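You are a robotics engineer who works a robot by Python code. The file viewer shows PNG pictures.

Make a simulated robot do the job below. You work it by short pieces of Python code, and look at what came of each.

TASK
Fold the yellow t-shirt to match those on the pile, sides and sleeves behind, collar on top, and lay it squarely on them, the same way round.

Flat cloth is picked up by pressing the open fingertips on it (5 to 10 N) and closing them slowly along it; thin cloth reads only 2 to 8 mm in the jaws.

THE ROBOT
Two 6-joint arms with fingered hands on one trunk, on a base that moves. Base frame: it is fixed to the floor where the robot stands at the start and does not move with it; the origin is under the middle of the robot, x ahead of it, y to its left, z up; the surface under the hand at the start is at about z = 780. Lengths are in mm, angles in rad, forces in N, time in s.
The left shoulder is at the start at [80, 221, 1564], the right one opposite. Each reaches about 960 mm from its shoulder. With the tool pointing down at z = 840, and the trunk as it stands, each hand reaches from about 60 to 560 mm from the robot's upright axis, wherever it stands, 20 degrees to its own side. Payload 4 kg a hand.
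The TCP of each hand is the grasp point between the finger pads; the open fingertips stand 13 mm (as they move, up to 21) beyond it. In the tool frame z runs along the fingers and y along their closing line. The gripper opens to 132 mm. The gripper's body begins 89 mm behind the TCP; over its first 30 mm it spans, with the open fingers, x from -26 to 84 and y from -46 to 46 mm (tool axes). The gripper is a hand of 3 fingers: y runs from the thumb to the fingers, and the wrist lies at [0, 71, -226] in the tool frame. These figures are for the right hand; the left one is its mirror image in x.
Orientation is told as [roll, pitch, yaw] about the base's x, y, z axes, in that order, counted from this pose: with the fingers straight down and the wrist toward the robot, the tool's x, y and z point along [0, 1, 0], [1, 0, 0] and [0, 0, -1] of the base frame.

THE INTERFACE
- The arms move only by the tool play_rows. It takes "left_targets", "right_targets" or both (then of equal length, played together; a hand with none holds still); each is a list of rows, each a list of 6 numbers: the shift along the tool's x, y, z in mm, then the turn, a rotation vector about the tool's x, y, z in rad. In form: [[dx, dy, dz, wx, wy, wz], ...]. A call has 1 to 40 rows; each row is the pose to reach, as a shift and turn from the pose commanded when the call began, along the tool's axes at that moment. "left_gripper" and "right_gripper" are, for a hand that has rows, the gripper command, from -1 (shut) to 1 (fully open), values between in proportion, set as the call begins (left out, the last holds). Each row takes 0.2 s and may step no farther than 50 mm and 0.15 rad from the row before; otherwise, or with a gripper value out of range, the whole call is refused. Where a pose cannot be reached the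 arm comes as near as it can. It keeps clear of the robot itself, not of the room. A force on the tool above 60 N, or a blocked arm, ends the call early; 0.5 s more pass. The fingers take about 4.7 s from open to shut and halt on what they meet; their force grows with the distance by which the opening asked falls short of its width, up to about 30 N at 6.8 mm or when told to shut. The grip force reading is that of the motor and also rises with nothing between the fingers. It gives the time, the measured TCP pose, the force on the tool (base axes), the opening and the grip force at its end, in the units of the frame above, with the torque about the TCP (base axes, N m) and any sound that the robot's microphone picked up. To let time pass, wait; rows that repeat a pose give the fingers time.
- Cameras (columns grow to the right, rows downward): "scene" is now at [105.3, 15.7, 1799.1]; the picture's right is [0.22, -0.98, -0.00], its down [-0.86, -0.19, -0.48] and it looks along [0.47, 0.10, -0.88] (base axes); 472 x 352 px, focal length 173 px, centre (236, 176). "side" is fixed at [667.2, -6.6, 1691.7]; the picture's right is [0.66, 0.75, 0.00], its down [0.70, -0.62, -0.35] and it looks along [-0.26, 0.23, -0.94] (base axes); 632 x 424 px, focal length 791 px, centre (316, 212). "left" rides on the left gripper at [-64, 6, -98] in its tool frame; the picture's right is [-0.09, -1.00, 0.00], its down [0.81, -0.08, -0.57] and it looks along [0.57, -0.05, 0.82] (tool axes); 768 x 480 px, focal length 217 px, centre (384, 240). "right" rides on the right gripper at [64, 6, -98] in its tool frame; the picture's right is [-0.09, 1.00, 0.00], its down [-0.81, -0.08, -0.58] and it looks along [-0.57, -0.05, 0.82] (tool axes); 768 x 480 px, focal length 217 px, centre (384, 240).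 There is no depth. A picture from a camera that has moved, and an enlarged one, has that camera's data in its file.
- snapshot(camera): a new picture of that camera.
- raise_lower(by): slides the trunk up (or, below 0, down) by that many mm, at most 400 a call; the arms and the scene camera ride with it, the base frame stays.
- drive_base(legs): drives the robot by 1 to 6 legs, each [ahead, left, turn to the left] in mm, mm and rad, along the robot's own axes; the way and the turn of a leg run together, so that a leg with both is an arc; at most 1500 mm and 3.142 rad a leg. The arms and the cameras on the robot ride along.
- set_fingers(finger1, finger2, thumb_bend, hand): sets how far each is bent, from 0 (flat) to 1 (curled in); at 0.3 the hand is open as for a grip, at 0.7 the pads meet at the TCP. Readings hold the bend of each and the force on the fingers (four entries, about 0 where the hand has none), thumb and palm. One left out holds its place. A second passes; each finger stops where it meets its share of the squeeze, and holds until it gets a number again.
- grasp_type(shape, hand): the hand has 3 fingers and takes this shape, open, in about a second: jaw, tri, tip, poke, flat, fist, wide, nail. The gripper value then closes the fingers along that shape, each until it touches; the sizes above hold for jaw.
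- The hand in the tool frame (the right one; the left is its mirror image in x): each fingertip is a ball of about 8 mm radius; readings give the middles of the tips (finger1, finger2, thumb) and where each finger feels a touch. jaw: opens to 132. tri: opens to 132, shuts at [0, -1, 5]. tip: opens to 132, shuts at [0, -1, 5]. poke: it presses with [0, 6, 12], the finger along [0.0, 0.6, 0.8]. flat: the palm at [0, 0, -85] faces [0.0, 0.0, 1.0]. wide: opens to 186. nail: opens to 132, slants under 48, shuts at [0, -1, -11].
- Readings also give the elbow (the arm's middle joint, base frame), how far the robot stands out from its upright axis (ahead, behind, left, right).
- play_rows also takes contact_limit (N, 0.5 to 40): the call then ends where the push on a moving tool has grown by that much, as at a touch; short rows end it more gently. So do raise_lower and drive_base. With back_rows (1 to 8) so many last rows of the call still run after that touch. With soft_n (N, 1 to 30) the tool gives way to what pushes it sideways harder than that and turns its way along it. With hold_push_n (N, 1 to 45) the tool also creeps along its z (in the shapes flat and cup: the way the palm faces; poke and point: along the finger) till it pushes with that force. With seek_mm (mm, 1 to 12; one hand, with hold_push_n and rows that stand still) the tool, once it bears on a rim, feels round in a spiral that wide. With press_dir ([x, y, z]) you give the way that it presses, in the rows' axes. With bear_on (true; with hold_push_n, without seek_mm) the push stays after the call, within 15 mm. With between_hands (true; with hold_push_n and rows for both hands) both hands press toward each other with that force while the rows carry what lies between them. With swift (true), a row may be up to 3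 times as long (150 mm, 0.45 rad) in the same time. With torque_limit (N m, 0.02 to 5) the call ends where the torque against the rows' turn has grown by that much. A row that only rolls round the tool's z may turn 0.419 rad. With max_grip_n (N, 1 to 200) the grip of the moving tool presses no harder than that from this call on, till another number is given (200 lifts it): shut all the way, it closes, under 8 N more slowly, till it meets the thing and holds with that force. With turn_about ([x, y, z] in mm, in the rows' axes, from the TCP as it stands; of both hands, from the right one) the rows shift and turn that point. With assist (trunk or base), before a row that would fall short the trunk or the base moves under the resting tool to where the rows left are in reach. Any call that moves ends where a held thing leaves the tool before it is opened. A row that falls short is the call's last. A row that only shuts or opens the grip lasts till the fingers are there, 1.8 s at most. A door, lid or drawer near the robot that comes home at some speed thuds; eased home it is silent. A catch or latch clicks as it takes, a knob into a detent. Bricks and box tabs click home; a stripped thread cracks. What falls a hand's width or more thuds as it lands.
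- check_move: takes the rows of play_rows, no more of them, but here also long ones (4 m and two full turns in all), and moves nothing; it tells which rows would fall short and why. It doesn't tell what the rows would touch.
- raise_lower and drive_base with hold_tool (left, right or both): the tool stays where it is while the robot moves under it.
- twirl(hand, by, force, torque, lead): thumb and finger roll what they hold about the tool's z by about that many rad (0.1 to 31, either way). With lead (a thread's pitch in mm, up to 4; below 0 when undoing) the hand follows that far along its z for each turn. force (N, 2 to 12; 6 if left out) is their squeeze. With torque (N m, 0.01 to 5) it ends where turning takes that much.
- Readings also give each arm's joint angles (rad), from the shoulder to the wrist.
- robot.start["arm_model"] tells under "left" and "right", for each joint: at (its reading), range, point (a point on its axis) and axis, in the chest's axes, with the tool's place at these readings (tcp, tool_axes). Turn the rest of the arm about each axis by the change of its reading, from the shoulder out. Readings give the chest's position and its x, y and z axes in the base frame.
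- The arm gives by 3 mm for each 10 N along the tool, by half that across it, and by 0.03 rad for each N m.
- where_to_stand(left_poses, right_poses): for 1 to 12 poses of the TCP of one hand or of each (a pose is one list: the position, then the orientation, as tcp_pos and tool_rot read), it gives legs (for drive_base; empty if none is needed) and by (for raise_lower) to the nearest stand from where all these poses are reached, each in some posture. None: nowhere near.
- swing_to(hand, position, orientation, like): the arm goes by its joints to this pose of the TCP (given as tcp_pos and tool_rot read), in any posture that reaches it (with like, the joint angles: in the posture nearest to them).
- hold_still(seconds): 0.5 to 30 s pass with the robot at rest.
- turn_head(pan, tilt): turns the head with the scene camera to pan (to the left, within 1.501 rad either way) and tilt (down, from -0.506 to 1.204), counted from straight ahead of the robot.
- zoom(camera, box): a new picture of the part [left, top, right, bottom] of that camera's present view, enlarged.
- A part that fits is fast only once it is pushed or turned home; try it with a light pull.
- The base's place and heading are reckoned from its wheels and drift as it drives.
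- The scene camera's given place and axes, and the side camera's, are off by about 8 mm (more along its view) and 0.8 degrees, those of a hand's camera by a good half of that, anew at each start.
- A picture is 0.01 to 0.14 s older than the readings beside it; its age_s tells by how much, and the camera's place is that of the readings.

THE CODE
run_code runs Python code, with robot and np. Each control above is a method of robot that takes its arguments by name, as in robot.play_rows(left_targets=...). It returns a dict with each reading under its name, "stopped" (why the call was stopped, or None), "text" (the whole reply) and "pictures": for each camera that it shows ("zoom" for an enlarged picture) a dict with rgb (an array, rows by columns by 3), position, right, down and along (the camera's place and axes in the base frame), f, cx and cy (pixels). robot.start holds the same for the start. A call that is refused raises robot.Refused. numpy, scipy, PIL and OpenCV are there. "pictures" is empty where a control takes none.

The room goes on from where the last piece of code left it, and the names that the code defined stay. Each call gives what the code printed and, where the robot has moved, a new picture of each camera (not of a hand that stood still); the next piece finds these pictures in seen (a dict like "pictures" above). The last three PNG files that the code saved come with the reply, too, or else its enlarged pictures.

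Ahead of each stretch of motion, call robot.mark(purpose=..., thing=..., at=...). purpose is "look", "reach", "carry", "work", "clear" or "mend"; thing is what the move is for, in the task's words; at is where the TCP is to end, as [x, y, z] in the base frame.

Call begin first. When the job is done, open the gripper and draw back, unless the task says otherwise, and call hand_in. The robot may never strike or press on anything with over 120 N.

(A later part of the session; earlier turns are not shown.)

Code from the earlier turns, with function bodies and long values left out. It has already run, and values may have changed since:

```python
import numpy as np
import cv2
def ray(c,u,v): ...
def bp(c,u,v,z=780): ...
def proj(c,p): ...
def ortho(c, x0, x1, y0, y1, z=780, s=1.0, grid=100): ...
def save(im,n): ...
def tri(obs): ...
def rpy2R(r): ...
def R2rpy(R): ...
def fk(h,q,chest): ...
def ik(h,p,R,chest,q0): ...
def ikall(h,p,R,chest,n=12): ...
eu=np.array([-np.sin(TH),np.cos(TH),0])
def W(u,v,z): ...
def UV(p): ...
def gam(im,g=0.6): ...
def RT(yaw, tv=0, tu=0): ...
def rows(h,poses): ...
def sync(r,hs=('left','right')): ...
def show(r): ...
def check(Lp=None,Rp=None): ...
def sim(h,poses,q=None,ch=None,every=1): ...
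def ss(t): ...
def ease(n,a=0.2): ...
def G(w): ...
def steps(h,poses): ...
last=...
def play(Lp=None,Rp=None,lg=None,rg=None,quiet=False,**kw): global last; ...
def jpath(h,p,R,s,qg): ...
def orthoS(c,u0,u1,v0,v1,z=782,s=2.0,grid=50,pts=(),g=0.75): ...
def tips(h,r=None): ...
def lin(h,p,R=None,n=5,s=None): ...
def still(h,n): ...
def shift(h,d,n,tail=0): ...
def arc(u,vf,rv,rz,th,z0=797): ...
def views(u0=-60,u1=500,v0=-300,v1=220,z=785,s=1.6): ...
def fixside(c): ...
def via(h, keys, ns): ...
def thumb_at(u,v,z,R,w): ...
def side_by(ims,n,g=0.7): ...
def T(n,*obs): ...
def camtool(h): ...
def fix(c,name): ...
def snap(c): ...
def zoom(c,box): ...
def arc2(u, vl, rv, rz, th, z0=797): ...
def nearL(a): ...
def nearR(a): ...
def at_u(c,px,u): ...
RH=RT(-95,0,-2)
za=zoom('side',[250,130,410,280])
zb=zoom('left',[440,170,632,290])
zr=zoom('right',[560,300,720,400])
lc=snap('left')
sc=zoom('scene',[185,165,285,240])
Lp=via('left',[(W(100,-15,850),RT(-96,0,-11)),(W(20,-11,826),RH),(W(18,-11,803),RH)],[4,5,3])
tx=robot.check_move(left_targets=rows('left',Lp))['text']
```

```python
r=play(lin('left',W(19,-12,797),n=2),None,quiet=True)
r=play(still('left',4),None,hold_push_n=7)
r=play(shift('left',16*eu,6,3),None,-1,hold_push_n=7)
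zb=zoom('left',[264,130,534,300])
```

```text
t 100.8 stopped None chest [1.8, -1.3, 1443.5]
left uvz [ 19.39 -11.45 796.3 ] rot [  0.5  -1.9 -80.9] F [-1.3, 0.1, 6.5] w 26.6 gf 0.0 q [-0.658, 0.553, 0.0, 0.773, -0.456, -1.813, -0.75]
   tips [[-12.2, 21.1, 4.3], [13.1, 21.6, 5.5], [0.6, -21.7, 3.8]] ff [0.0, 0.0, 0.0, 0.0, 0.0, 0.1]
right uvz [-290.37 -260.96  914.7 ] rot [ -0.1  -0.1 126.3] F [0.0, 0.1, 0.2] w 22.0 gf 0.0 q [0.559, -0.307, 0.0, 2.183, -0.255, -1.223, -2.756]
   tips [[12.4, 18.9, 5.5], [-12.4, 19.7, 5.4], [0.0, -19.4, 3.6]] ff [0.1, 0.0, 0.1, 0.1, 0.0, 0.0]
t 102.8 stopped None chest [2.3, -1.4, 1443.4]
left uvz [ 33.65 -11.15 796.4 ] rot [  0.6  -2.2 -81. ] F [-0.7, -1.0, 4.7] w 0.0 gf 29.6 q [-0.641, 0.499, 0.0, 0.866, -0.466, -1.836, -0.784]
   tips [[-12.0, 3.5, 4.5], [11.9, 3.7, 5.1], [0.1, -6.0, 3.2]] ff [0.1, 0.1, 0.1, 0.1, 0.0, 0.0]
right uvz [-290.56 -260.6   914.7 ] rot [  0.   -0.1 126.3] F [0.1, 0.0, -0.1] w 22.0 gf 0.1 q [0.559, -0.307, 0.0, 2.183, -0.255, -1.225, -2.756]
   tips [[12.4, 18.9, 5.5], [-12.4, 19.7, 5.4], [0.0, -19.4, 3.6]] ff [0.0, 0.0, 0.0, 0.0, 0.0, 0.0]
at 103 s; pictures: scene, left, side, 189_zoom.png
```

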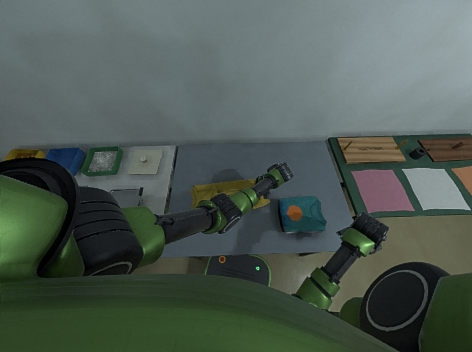

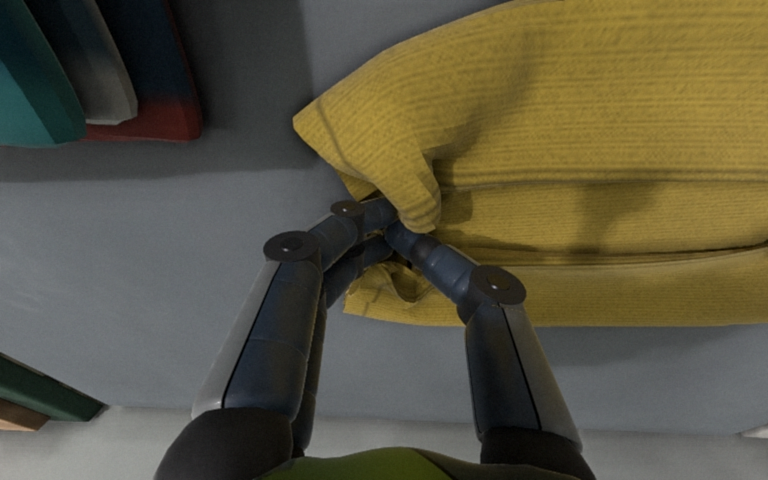

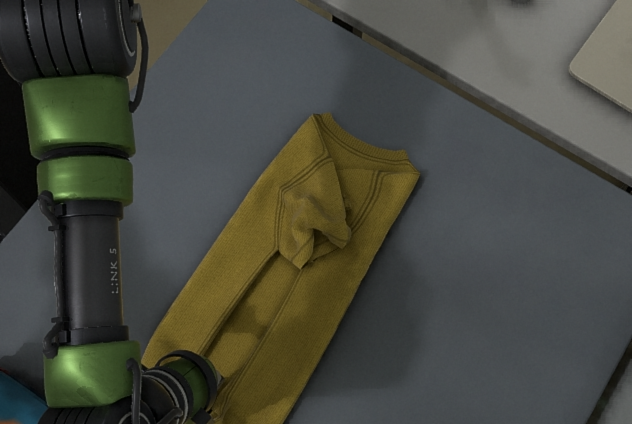

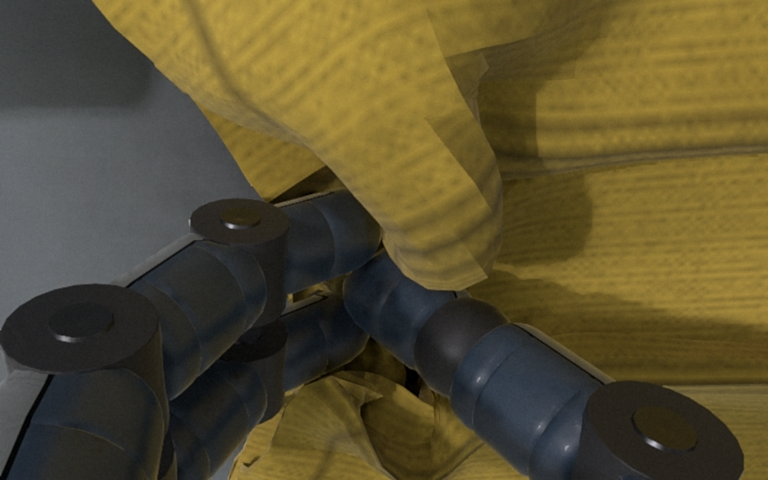

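```python
def half(a):
    th=np.radians(a);u=202-168*np.cos(th)
    tu=-2-62*ss(min(1,a/130))**0.8 if a>0 else -2
    tu=-2-min(62,0.85*a)
    return (W(u,-11-0.063*(u-34),797+150*np.sin(th)),RT(-95,7*np.sin(th),tu))
robot.mark(purpose='work',thing='yellow t-shirt: fold the hem up to the collar',at=[float(x) for x in half(166)[0]])
A=72*ease(11,0.25);Lp=[half(a) for a in A];print(steps('left',Lp))
sim('left',Lp+[half(a) for a in range(80,170,10)],every=2)
tx=robot.check_move(left_targets=rows('left',Lp+[half(a) for a in range(80,170,10)]))['text'];print(tx)
if 'every row is in reach' in tx:
    r=play(Lp,None)
    zr=zoom('right',[500,270,768,437])
```

```text
(np.float64(24.59279340581575), 0.13030469252918989)
left 0 err 0.0 [-0.63  0.49  0.89 -0.45 -1.83 -0.8 ] tcp [ 34. -11. 801.] wrist [ -23.  -18. 1031.]
left 2 err 0.0 [-0.57  0.33  1.26 -0.38 -1.85 -0.88] tcp [ 39. -11. 834.] wrist [  26.  -25. 1070.]
left 4 err 0.0 [-0.46  0.15  1.61 -0.23 -1.79 -0.97] tcp [ 59. -13. 876.] wrist [ 106.  -34. 1106.]
left 6 err 0.0 [-0.29 -0.    1.83 -0.02 -1.67 -1.1 ] tcp [ 92. -15. 910.] wrist [ 197.  -40. 1121.]
left 8 err 0.0 [-0.07 -0.11  1.92  0.25 -1.55 -1.3 ] tcp [133. -17. 934.] wrist [ 286.  -43. 1112.]
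left 10 err 0.0 [ 0.03 -0.14  1.92  0.36 -1.52 -1.4 ] tcp [150. -18. 940.] wrist [ 320.  -43. 1102.]
left 12 err 0.0 [ 0.19 -0.17  1.96  0.41 -1.59 -1.55] tcp [202. -22. 947.] wrist [ 374.  -47. 1107.]
left 14 err 0.0 [ 0.38 -0.17  1.94  0.44 -1.64 -1.72] tcp [259. -25. 938.] wrist [ 431.  -50. 1098.]
left 16 err 0.0 [ 0.53 -0.15  1.84  0.45 -1.66 -1.88] tcp [310. -28. 912.] wrist [ 482.  -50. 1073.]
left 18 err 0.0 [ 0.63 -0.1   1.68  0.43 -1.63 -2.01] tcp [347. -31. 872.] wrist [ 519.  -47. 1034.]
left 19 err 0.0 [ 0.66 -0.08  1.59  0.42 -1.6  -2.06] tcp [360. -32. 848.] wrist [ 532.  -44. 1010.]
every row is in reach
left fingertips at the last pose, as now bent (base frame): [[395.0, 262.0, 847.0], [418.0, 267.0, 849.0], [406.0, 270.0, 840.0]]
t 106.1 stopped None chest [1.6, -0.3, 1443.4]
left uvz [151.72 -18.72 937.5 ] rot [ 22.6 -60.8 -97.7] F [2.4, 0.7, -1.1] w 0.0 gf 29.9 q [0.026, -0.152, 0.0, 1.932, 0.354, -1.522, -1.393]
   tips [[-12.0, 3.5, 4.5], [11.9, 1.2, 4.8], [0.1, -6.0, 3.2]] ff [0.1, 0.0, 0.0, 0.0, 0.0, 0.0]
right uvz [-289.88 -260.43  915.  ] rot [  0.   -0.1 126.3] F [-0.1, 0.2, 0.1] w 22.0 gf 0.1 q [0.557, -0.305, 0.0, 2.182, -0.255, -1.225, -2.756]
   tips [[12.4, 18.9, 5.5], [-12.4, 19.7, 5.4], [0.0, -19.4, 3.6]] ff [0.1, 0.0, 0.0, 0.0, 0.1, 0.0]
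at 106 s; pictures: scene, left, side, 193_zoom.png
```

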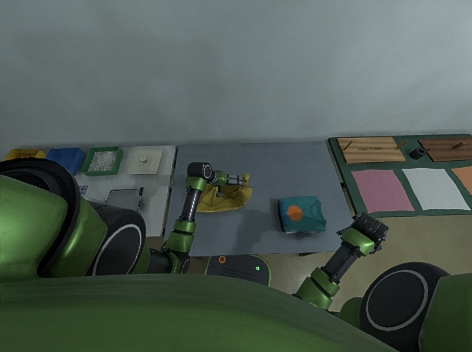

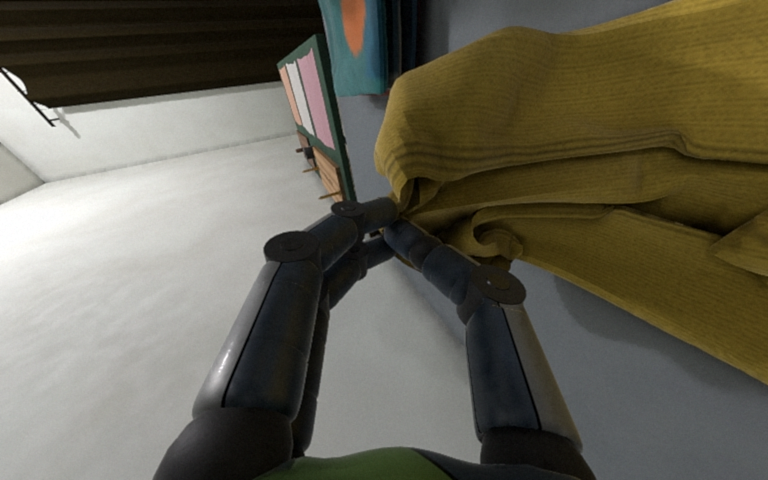

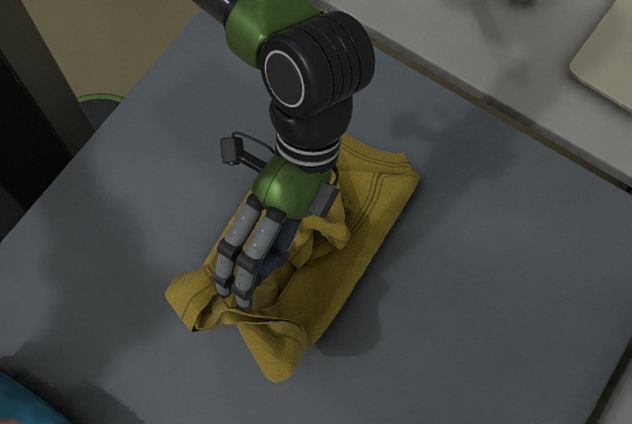

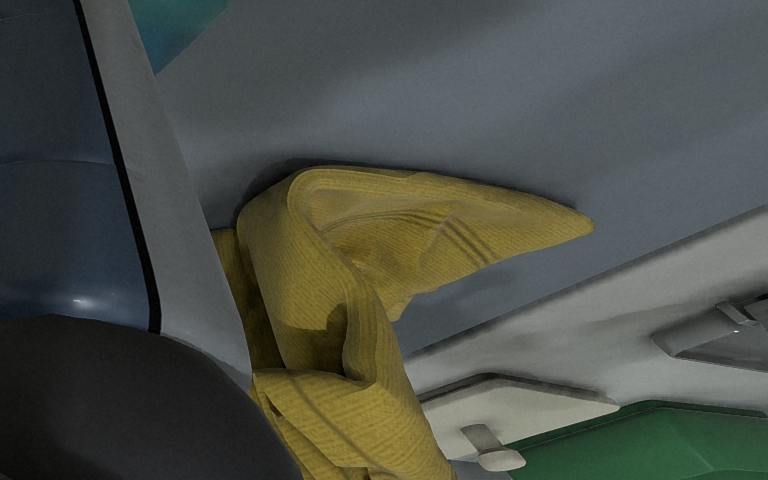

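```python
A=72+(148-72)*ease(11,0.25);Lp=[half(a) for a in A];print(steps('left',Lp))
r=play(Lp,None)
zr=zoom('right',[520,280,768,435])
save(orthoS(snap('side'),60,520,-200,140,z=795,s=2),'o1.png')
sc=zoom('scene',[185,165,265,225]);side_by([sc['rgb'],zr['rgb']],'o2.png')
```

```text
(np.float64(26.959407208173648), 0.014002140019660585)
t 108.8 stopped None chest [1.6, 0.2, 1443.4]
left uvz [345.66 -32.25 875.1 ] rot [ 17.6 -62.7 -93.6] F [2.4, 0.8, -1.1] w 0.0 gf 29.8 q [0.632, -0.12, 0.0, 1.716, 0.436, -1.641, -1.998]
   tips [[-12.0, 3.5, 4.5], [11.9, 1.2, 4.8], [-0.2, -5.7, 3.4]] ff [0.1, 0.0, 0.1, 0.1, 0.0, 0.0]
right uvz [-289.57 -260.45  915.1 ] rot [  0.    0.  126.3] F [-0.1, 0.2, 0.1] w 22.0 gf 0.0 q [0.557, -0.305, 0.0, 2.182, -0.255, -1.225, -2.756]
   tips [[12.4, 18.9, 5.5], [-12.4, 19.7, 5.4], [0.0, -19.4, 3.6]] ff [0.0, 0.0, 0.0, 0.0, 0.0, 0.0]
at 109 s; pictures: scene, left, side, o1.png, o2.png
```

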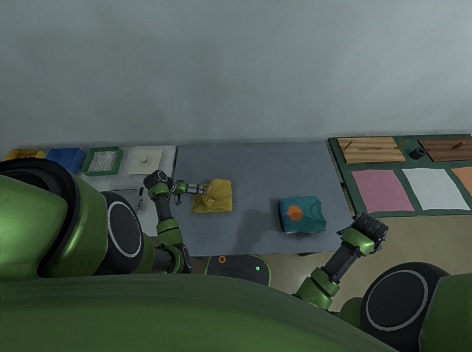

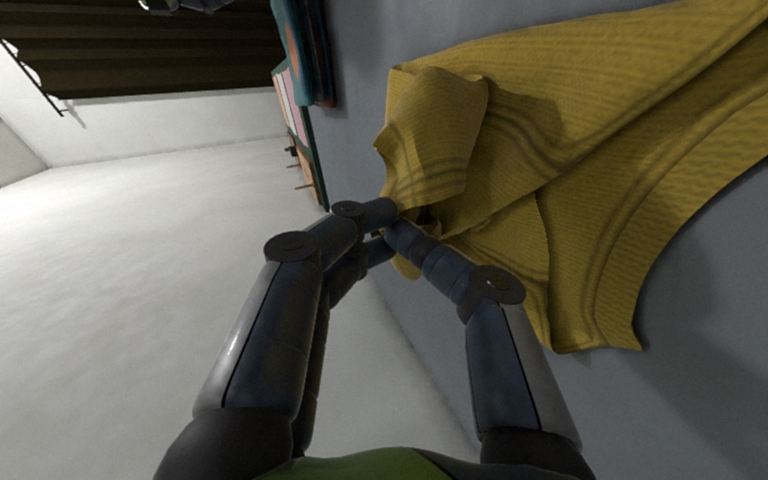

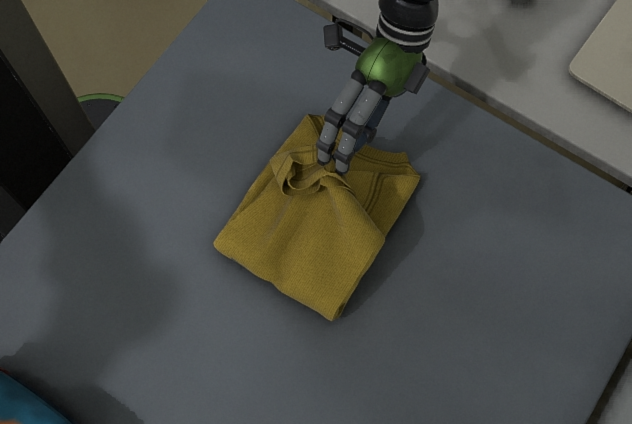

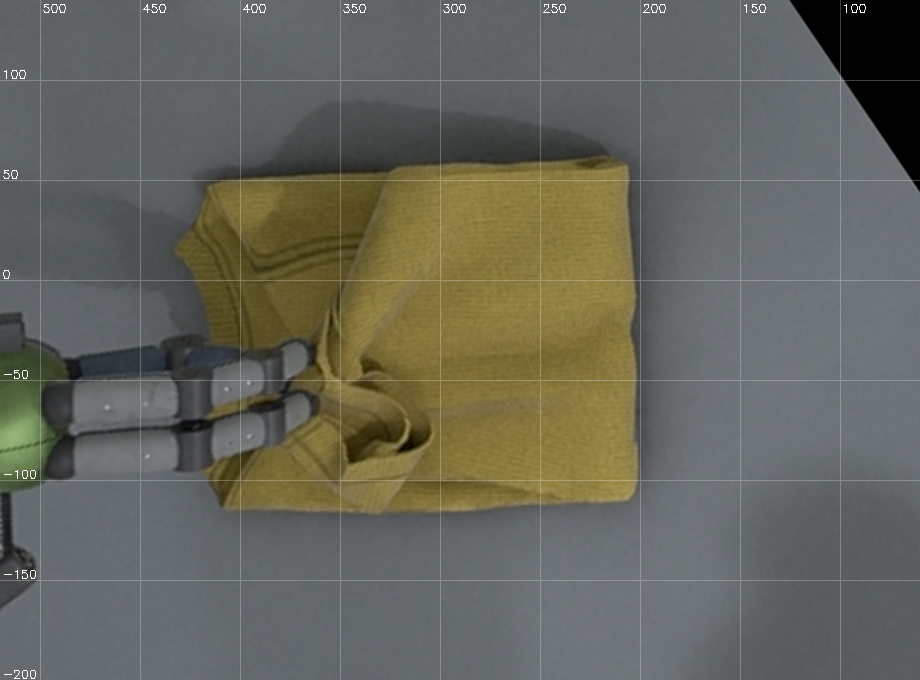

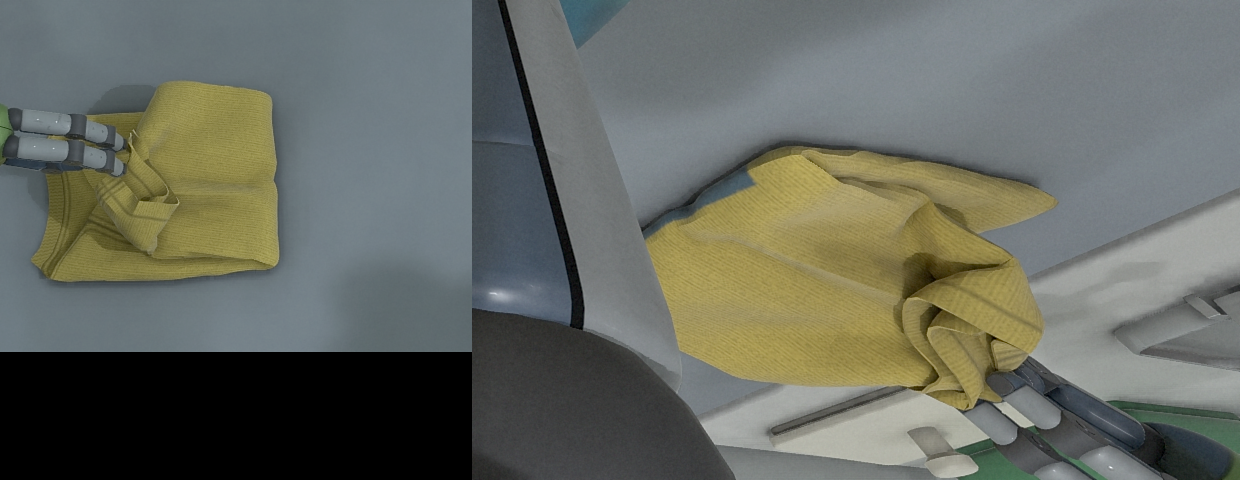

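```python
za=zoom('side',[240,110,440,270]);zb=zoom('left',[340,50,560,300]);sc=zoom('scene',[188,172,240,218])
save(cv2.resize(gam(za['rgb'],0.7),None,fx=1.6,fy=1.6,interpolation=cv2.INTER_CUBIC),'o1.png')
save(cv2.resize(gam(zb['rgb'],0.7),None,fx=1.5,fy=1.5,interpolation=cv2.INTER_CUBIC),'o2.png')
save(cv2.resize(gam(sc['rgb'],0.8),None,fx=2.2,fy=2.2,interpolation=cv2.INTER_CUBIC),'o3.png')
```

```text
at 109 s; pictures: o1.png, o2.png, o3.png
```

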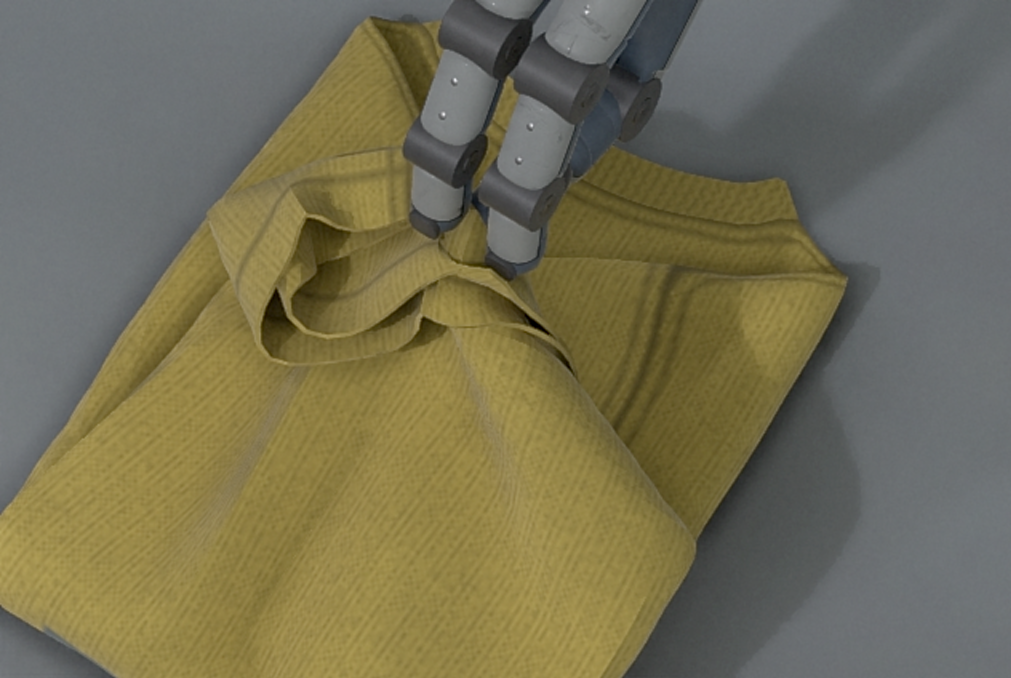

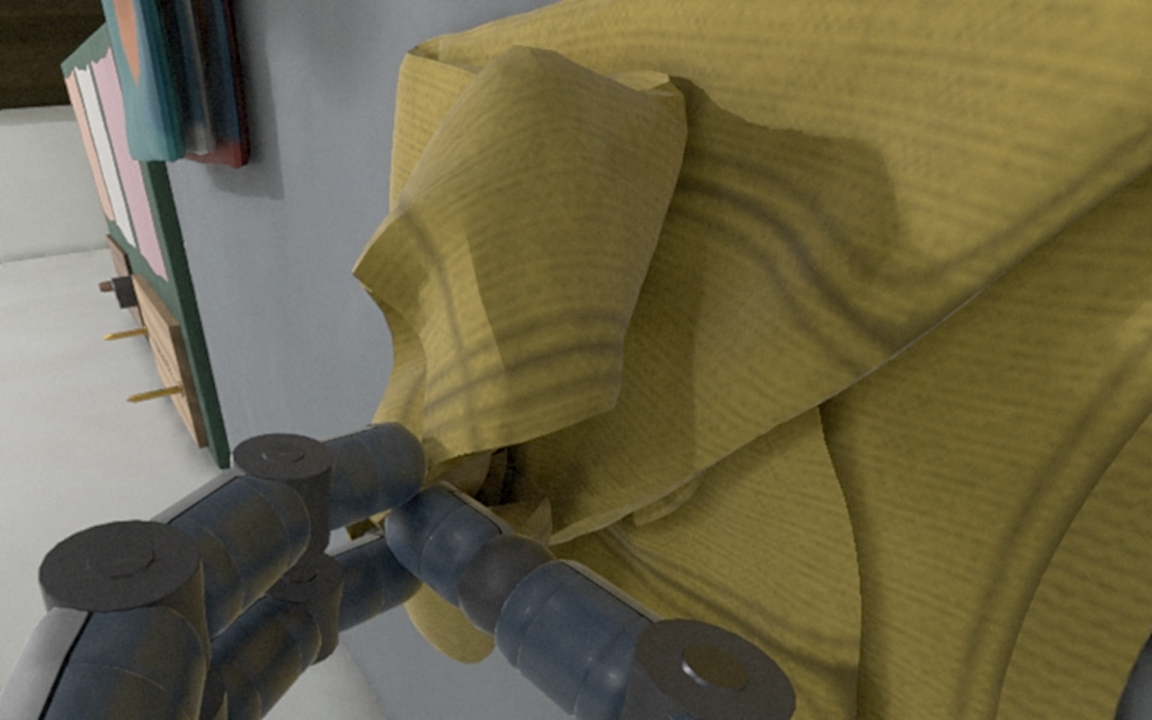

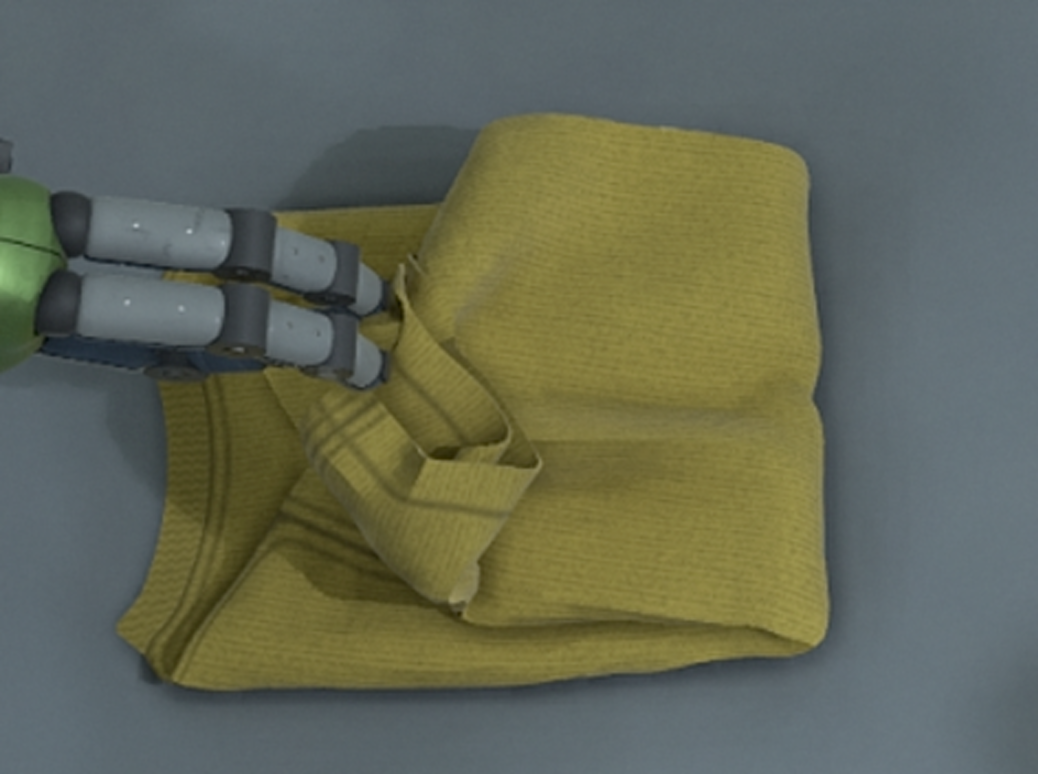

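```python
ch=np.array(last['chest position']);qR0=np.array([-0.75,0.39,0,1.07,-0.3,-1.7,-0.99])
def fmap(h,pts,yaw,ch,q0,tus,tvs=(0,15)):
    for p in pts:
        out=[]
        for tv in tvs:
            for tu in tus:
                qq,e=ik(h,W(*p),RT(yaw,tv,tu),ch,q0);out.append('%5.2f'%qq[5] if e<1 else '  x  ')
            out.append('|')
        print(p,' '.join(out))
tus=(30,15,8,0,-15,-30,-45,-55)
print(tus)
fmap('right',[(0,-130,890),(190,-30,860),(214,-25,797),(210,-25,850),(210,-25,910)],88,ch,qR0,tus)
print('trunk +120')
fmap('right',[(210,-25,1030),(100,-50,1080),(-50,-100,1085),(-240,-105,1075),(-200,-105,1000),(-130,-105,930),(-80,-105,880),(-55,-105,850)],90,ch+[0,0,120],qR0,tus)
print('left');qL0=np.array(last['left_joint angles'])
fmap('left',[(355,-32,865)],-95,ch,qL0,(-60,-75,-85),(0,))
fmap('left',[(355,-32,985),(260,-60,860)],-95,ch+[0,0,120],qL0,(-60,-75,-85),(0,))
```

```text
(30, 15, 8, 0, -15, -30, -45, -55)
(0, -130, 890) -1.85 -1.90 -1.94 -1.98   x     x     x     x   | -1.56 -1.65 -1.72 -1.80 -1.95   x     x     x   |
(190, -30, 860) -1.76 -1.88 -1.92 -1.96   x     x     x     x   | -1.56 -1.72 -1.80 -1.87 -1.99   x     x     x   |
(214, -25, 797) -1.56 -1.68 -1.72 -1.75   x     x     x     x   | -1.38 -1.56 -1.64 -1.71 -1.78   x     x     x   |
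(210, -25, 850) -1.72 -1.84 -1.88 -1.93 -1.95   x     x     x   | -1.53 -1.70 -1.77 -1.85 -1.96   x     x     x   |
(210, -25, 910) -1.89 -2.00   x     x     x   -2.00   x     x   | -1.70 -1.85 -1.92 -1.98   x     x     x     x   |
trunk +120
(210, -25, 1030) -1.88 -1.98   x     x     x   -1.97   x     x   | -1.68 -1.83 -1.90 -1.97   x     x     x     x   |
(100, -50, 1080)   x     x     x     x     x     x     x     x   | -1.79 -1.91 -1.96 -2.01   x     x     x     x   |
(-50, -100, 1085)   x     x     x     x     x     x     x     x   | -1.75 -1.77 -1.79 -1.82 -1.90 -1.99   x     x   |
(-240, -105, 1075) -1.87 -1.78 -1.74 -1.69 -1.61 -1.58 -1.59 -1.63 | -1.68 -1.57 -1.52 -1.48 -1.44 -1.48 -1.57 -1.65 |
(-200, -105, 1000) -1.69 -1.63 -1.60 -1.58 -1.57 -1.61 -1.68 -1.75 | -1.47 -1.38 -1.36 -1.35 -1.40 -1.51 -1.67 -1.78 |
(-130, -105, 930) -1.53 -1.52 -1.52 -1.54 -1.61 -1.70 -1.82 -1.91 | -1.27 -1.25 -1.27 -1.32 -1.46 -1.64 -1.82 -1.94 |
(-80, -105, 880) -1.41 -1.44 -1.47 -1.51 -1.62 -1.74 -1.86   x   | -1.14 -1.17 -1.23 -1.31 -1.51 -1.70 -1.88   x   |
(-55, -105, 850) -1.33 -1.39 -1.43 -1.48 -1.61 -1.73   x     x   | -1.05 -1.13 -1.20 -1.30 -1.51 -1.71 -1.80   x   |
left
(355, -32, 865) -1.67 -1.68 -1.70 |
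(355, -32, 985) -1.67 -1.68 -1.70 |
(260, -60, 860) -1.22 -1.22 -1.24 |
at 109 s; pictures: none, as the robot has not moved
```

```python
RF=RT(88,0,9)
Rp=via('right',[(W(-40,-150,905),RT(98,8,14)),(W(170,-40,872),RT(88,6,20)),(W(212,-26,835),RT(88,0,12))],[10,9,4])
print(steps('right',Rp));sim('right',Rp,every=3)
tx=robot.check_move(right_targets=rows('right',Rp))['text'];print(tx)
if 'every row is in reach' in tx:
    robot.mark(purpose='reach',thing='yellow t-shirt: middle of the fold',at=[float(x) for x in W(214,-26,798)])
    r=play(None,Rp,None,G(26))
    print(tips('right'))
    save(orthoS(snap('right'),130,400,-150,110,z=790,s=3,pts=tips('right')),'o1.png')
    save(orthoS(snap('side'),130,480,-150,110,z=792,s=3,pts=tips('right')),'o2.png')
```

```text
(np.float64(36.36683922544727), 0.05981576399392423)
right 0 err 0.0 [ 0.53 -0.3   2.17 -0.27 -1.24 -2.73] tcp [-285. -258.  915.] wrist [-221. -285. 1141.]
right 3 err 0.0 [ 0.34 -0.33  2.2  -0.34 -1.33 -2.48] tcp [-225. -232.  913.] wrist [-176. -263. 1142.]
right 6 err 0.0 [ 0.02 -0.33  2.2  -0.42 -1.49 -2.07] tcp [-130. -191.  909.] wrist [-101. -229. 1141.]
right 9 err 0.0 [-0.28 -0.26  2.13 -0.45 -1.64 -1.72] tcp [ -40. -150.  905.] wrist [ -27. -193. 1137.]
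right 12 err 0.0 [-0.48 -0.11  1.98 -0.45 -1.76 -1.48] tcp [  37. -109.  898.] wrist [  42. -148. 1131.]
right 15 err 0.0 [-0.61  0.06  1.76 -0.41 -1.82 -1.29] tcp [113. -67. 887.] wrist [ 108.  -98. 1121.]
right 18 err 0.0 [-0.69  0.2   1.55 -0.36 -1.82 -1.15] tcp [170. -40. 872.] wrist [ 159.  -62. 1107.]
right 21 err 0.0 [-0.78  0.37  1.21 -0.4  -1.82 -1.06] tcp [208. -27. 840.] wrist [ 225.  -28. 1076.]
right 22 err 0.0 [-0.79  0.4   1.15 -0.41 -1.82 -1.05] tcp [212. -26. 835.] wrist [ 234.  -24. 1070.]
every row is in reach
right fingertips at the last pose, as now bent (base frame): [[431.0, 145.0, 834.0], [455.0, 150.0, 834.0], [451.0, 110.0, 827.0]]
t 114.8 stopped None chest [2.6, 1.8, 1443.4]
left uvz [346.34 -32.08 874.7 ] rot [ 17.5 -62.7 -93.5] F [2.3, 0.8, -0.9] w 0.0 gf 29.9 q [0.632, -0.122, 0.0, 1.719, 0.435, -1.641, -1.998]
   tips [[-12.0, 3.5, 4.5], [11.9, 1.2, 4.8], [0.1, -6.5, 3.6]] ff [0.0, 0.0, 0.1, 0.1, 0.1, 0.0]
right uvz [213.66 -27.49 835.7 ] rot [  0.1 -11.9 102.5] F [0.9, -0.3, 0.3] w 25.8 gf 0.0 q [-0.799, 0.384, 0.0, 1.187, -0.419, -1.833, -1.045]
   tips [[12.8, 21.1, 5.8], [-11.5, 21.1, 4.6], [0.5, -21.5, 3.6]] ff [0.0, 0.0, 0.0, 0.1, 0.0, 0.0]
[[235.87 -39.65 834.41]
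 [234.91 -15.36 835.53]
 [193.39 -28.6  827.74]]
at 115 s; pictures: scene, right, side, o1.png, o2.png
```

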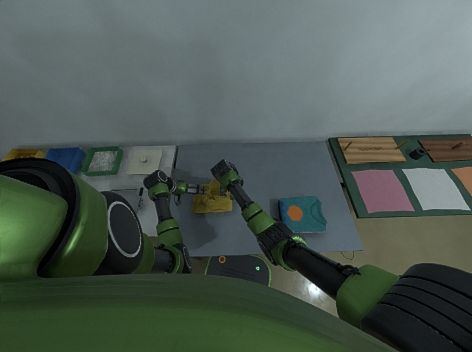

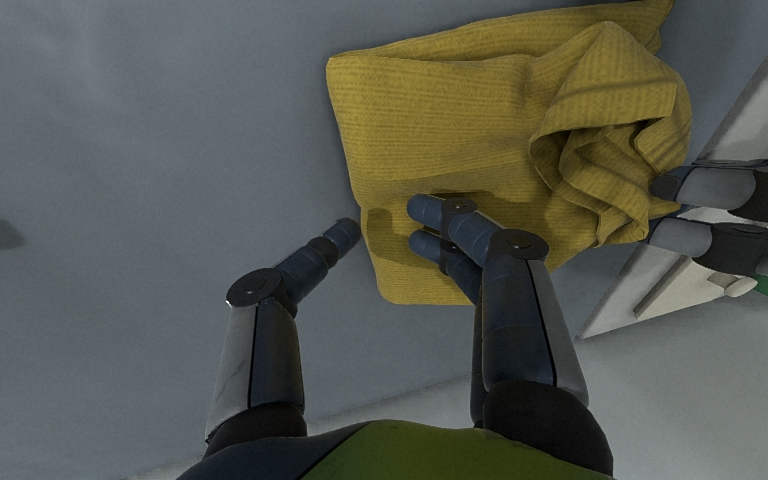

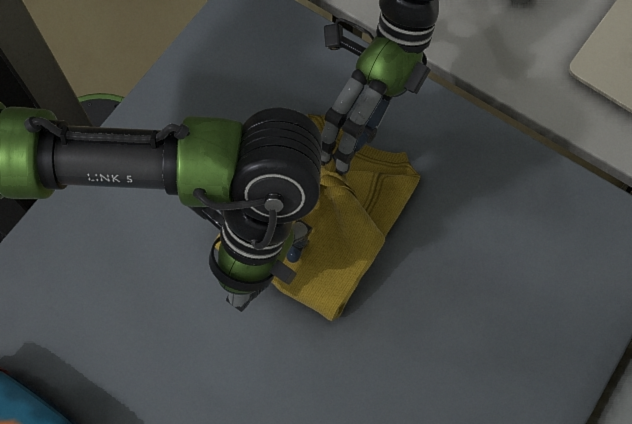

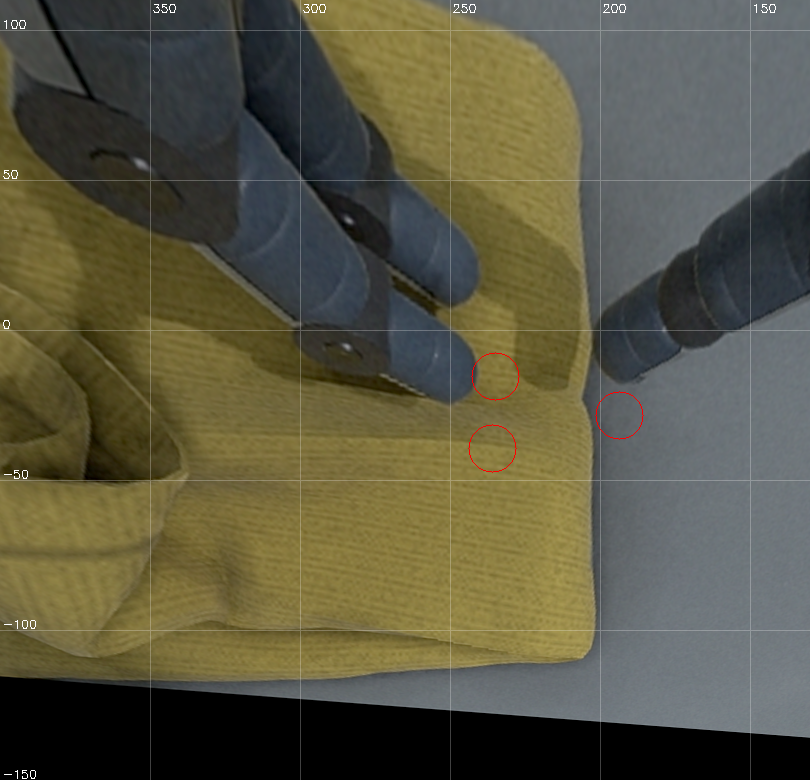

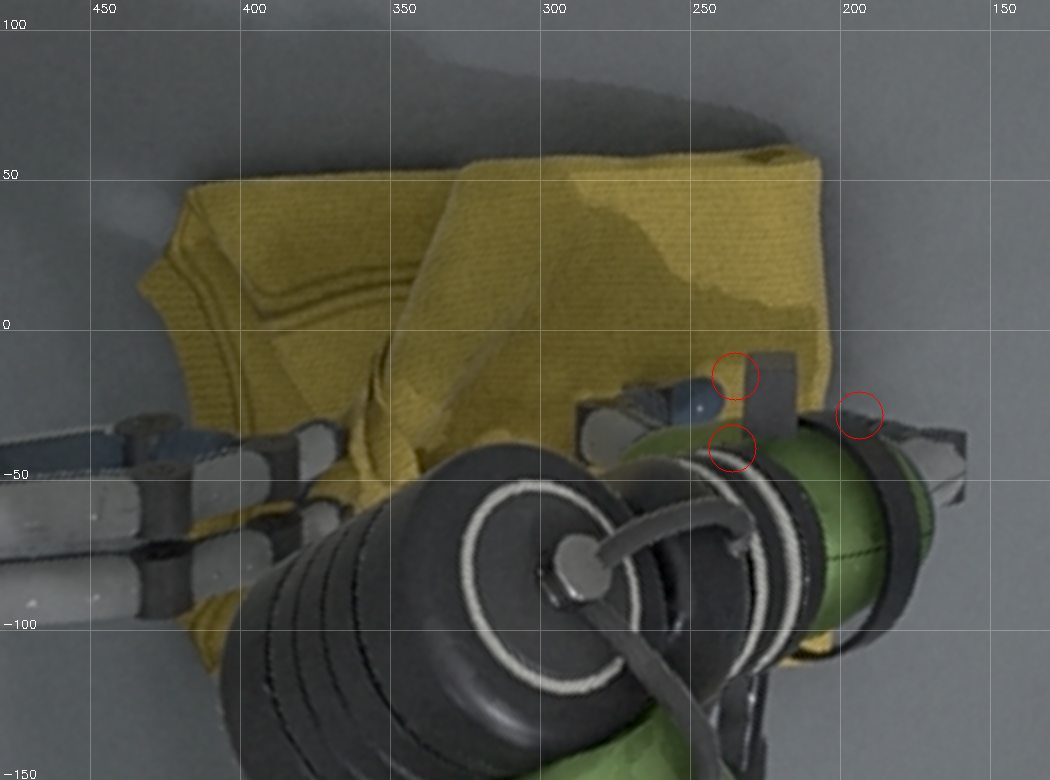

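```python
RF=RT(88,0,7)
r=play(lin('left',W(336,-32,862),n=4),lin('right',W(214,-25,801),RF,4),quiet=True)
r=play(None,still('right',5),hold_push_n=7)
print(tips('right'))
z0=zoom('right',[264,130,534,300])
r=play(None,shift('right',12*eu,6,3),None,-1,hold_push_n=7)
zb=zoom('right',[264,130,534,300])
```

```text
t 118.8 stopped None chest [1.7, 1.4, 1443.5]
left uvz [337.3  -33.85 860.4 ] rot [ 17.5 -62.7 -93.6] F [2.1, 0.9, -0.6] w 0.0 gf 30.0 q [0.607, -0.129, 0.0, 1.682, 0.435, -1.592, -1.995]
   tips [[-12.0, 3.5, 4.5], [11.9, 1.2, 4.8], [0.1, -6.5, 3.6]] ff [0.0, 0.1, 0.0, 0.0, 0.1, 0.0]
right uvz [215.06 -26.1  797.2 ] rot [  0.3  -7.1 102.4] F [-0.5, -1.5, 6.5] w 25.8 gf 0.1 q [-0.831, 0.461, 0.0, 0.942, -0.464, -1.744, -0.96]
   tips [[12.8, 21.1, 5.8], [-11.5, 21.1, 4.6], [0.5, -21.5, 3.6]] ff [0.0, 0.0, 0.0, 0.1, 3.7, 0.0]
[[237.11 -38.24 794.12]
 [236.21 -13.95 795.19]
 [194.2  -27.28 790.97]]
t 121.3 stopped None chest [2.1, 1.5, 1443.4]
left uvz [337.2  -33.47 860.7 ] rot [ 17.5 -62.7 -93.6] F [2.5, 1.3, -0.9] w 0.0 gf 29.6 q [0.607, -0.129, 0.0, 1.684, 0.435, -1.593, -1.995]
   tips [[-12.0, 3.5, 4.5], [11.9, 1.2, 4.8], [0.1, -6.5, 3.6]] ff [0.0, 0.1, 0.0, 0.0, 0.0, 0.0]
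right uvz [227.41 -25.56 797.1 ] rot [  0.2  -7.2 102.4] F [0.8, -0.4, 5.9] w 0.0 gf 30.5 q [-0.848, 0.487, 0.0, 0.902, -0.457, -1.735, -0.935]
   tips [[11.5, 4.7, 5.7], [-12.4, 6.1, 5.6], [0.0, -9.7, 4.4]] ff [0.0, 0.1, 0.1, 0.0, 0.0, 0.0]
at 122 s; pictures: scene, right, left, side, 210_zoom.png, 212_zoom.png
```

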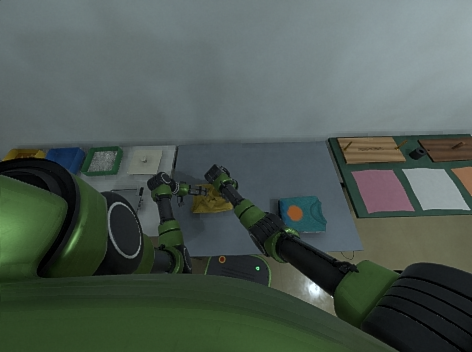

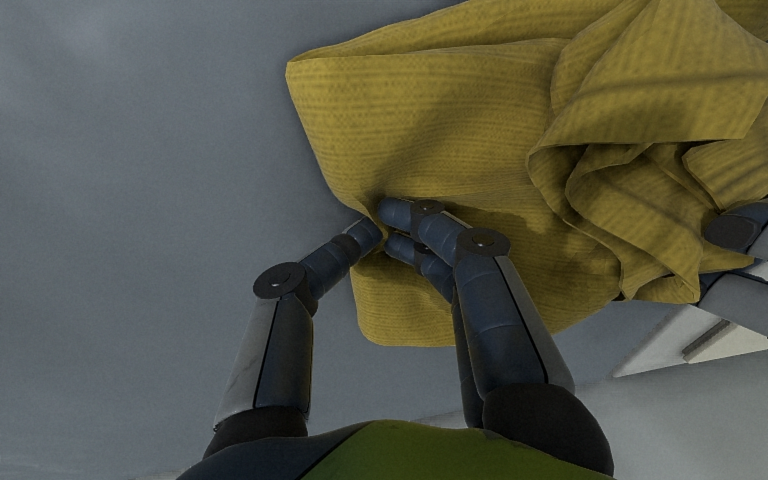

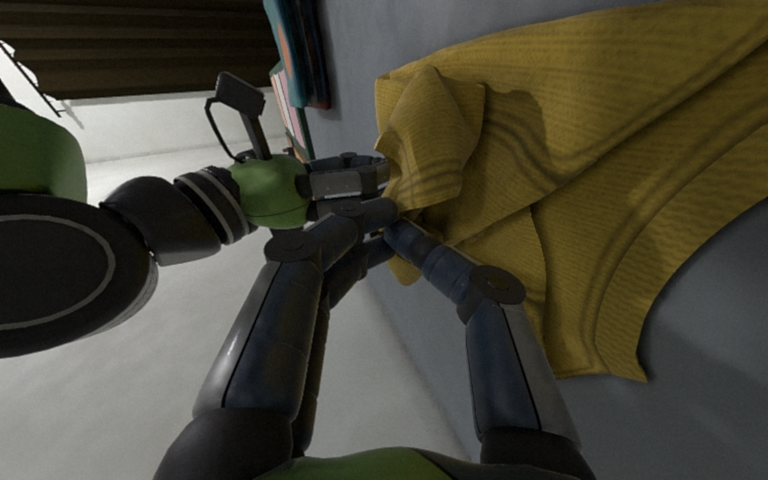

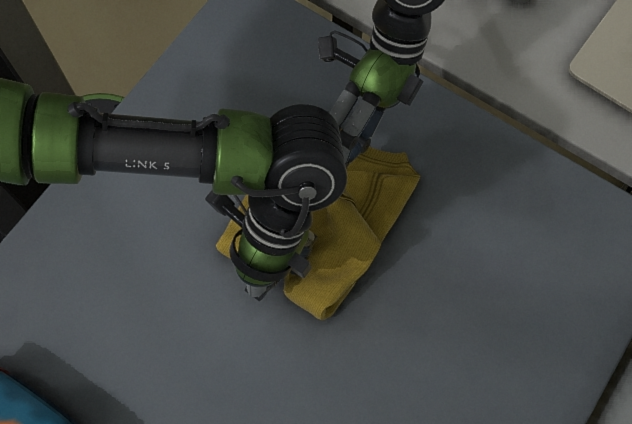

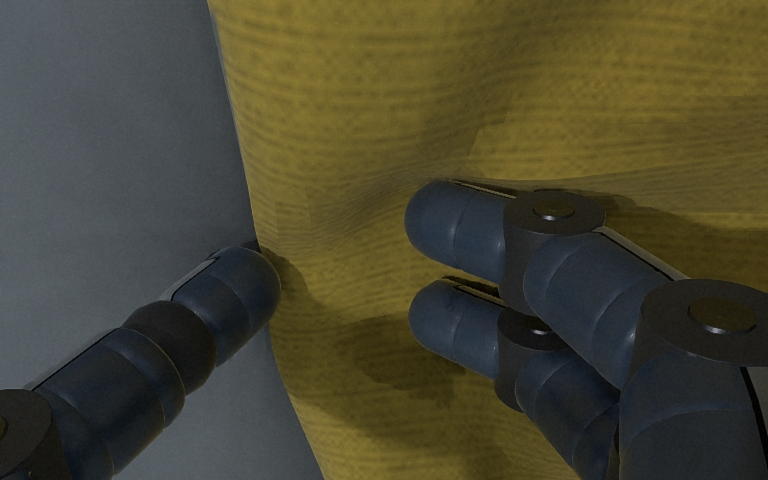

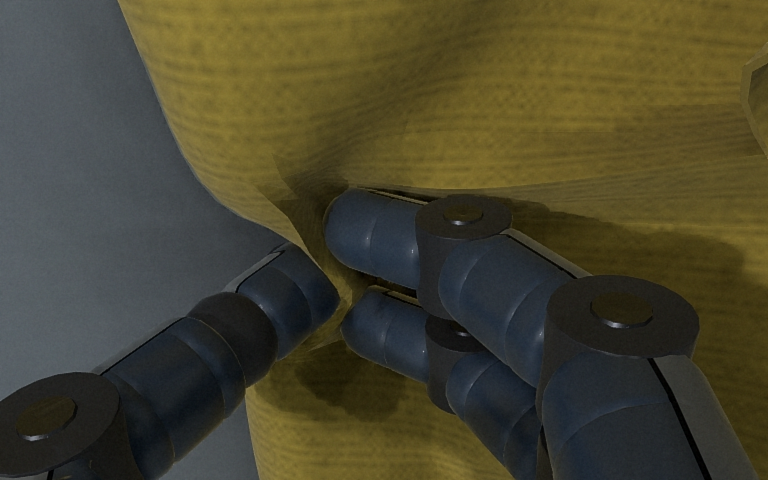

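```python
Lp=lin('left',W(341,-32,888),RT(-95,0,-78),8);Rp=lin('right',W(216,-25,908),RT(88,3,26),8)
print(steps('left',Lp),steps('right',Rp))
tx=robot.check_move(left_targets=rows('left',Lp),right_targets=rows('right',Rp))['text'];print(tx)
if 'every row is in reach' in tx:
    robot.mark(purpose='carry',thing='yellow t-shirt: lift it by the fold, so the hem corners drop',at=[float(x) for x in W(216,-25,1028)])
    r=play(Lp,Rp)
    sc=zoom('scene',[175,150,275,225])
```

```text
(np.float64(4.672306692308411), 0.044600526162889766) (np.float64(19.67411247961648), 0.058515254164227884)
every row is in reach
left fingertips at the last pose, as now bent (base frame): [[399.0, 244.0, 888.0], [422.0, 250.0, 887.0], [411.0, 250.0, 880.0]]
right fingertips at the last pose, as now bent (base frame): [[435.0, 136.0, 903.0], [458.0, 142.0, 905.0], [450.0, 126.0, 899.0]]
t 123.6 stopped None chest [2.6, 1.7, 1443.4]
left uvz [342.22 -33.33 886.6 ] rot [ 20.6 -77.2 -96.8] F [2.8, 1.0, -1.7] w 0.0 gf 29.6 q [0.7, -0.056, 0.0, 1.552, 0.625, -1.733, -2.039]
   tips [[-12.0, 3.5, 4.5], [11.9, 1.2, 4.8], [0.1, -6.5, 3.6]] ff [0.0, 0.1, 0.0, 0.0, 0.0, 0.0]
right uvz [216.54 -25.42 906.3 ] rot [ -2.3 -25.8 103.3] F [1.3, -0.1, -0.9] w 0.0 gf 29.7 q [-0.714, 0.288, 0.0, 1.529, -0.248, -1.895, -1.136]
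   tips [[11.5, 4.7, 5.7], [-11.7, 4.7, 3.8], [0.2, -8.6, 4.8]] ff [0.1, 0.0, 0.0, 0.0, 0.0, 0.0]
at 124 s; pictures: scene, right, left, side, 216_zoom.png
```

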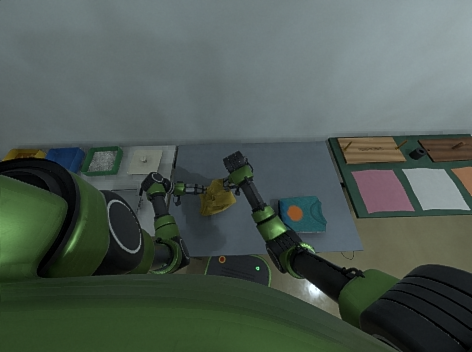

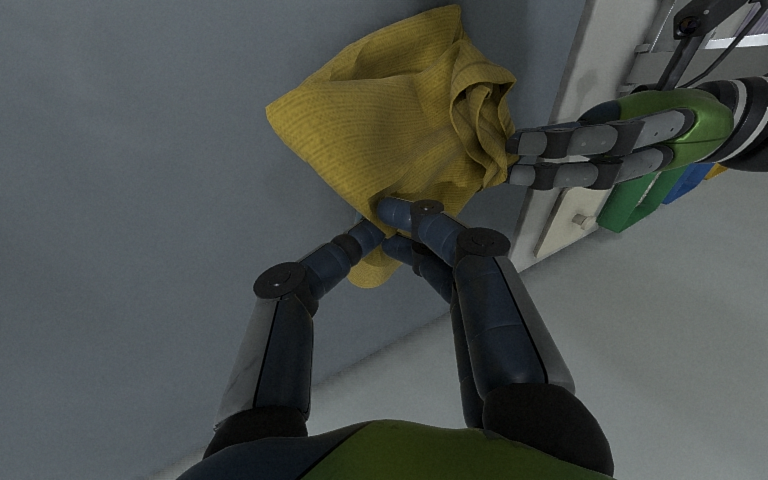

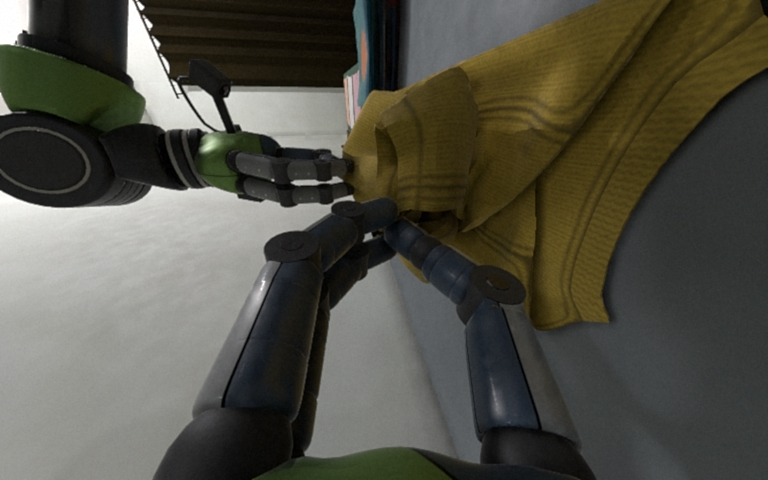

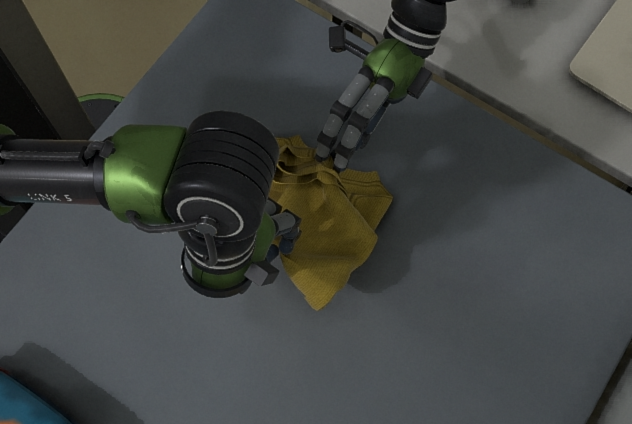

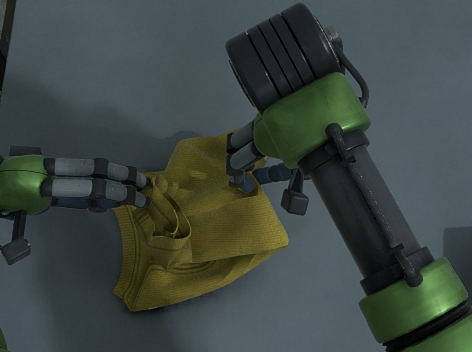

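```python
r=robot.raise_lower(by=120);last=r;sync(r);show(r)
sc=zoom('scene',[175,145,275,220]);zb=zoom('left',[340,40,640,340]);zr=zoom('right',[240,40,600,300])
```

```text
t 125.8 stopped None chest [3.0, 1.8, 1563.1]
left uvz [ 342.59  -32.72 1006.4 ] rot [ 20.5 -77.2 -96.8] F [2.8, 1.3, -1.6] w 0.0 gf 30.2 q [0.7, -0.054, 0.0, 1.55, 0.625, -1.733, -2.039]
   tips [[-12.0, 3.5, 4.5], [11.9, 1.2, 4.8], [0.1, -6.5, 3.6]] ff [0.0, 0.0, 0.1, 0.0, 0.0, 0.1]
right uvz [ 216.08  -25.23 1024.9 ] rot [ -2.2 -25.8 103.3] F [1.2, -0.1, -1.0] w 0.0 gf 29.9 q [-0.712, 0.286, 0.0, 1.527, -0.246, -1.892, -1.138]
   tips [[11.5, 4.7, 5.7], [-11.7, 4.7, 3.8], [0.2, -8.6, 4.8]] ff [0.1, 0.1, 0.0, 0.1, 0.1, 0.0]
at 127 s; pictures: scene, right, left, side, 219_zoom.png, 220_zoom.png, 221_zoom.png
```

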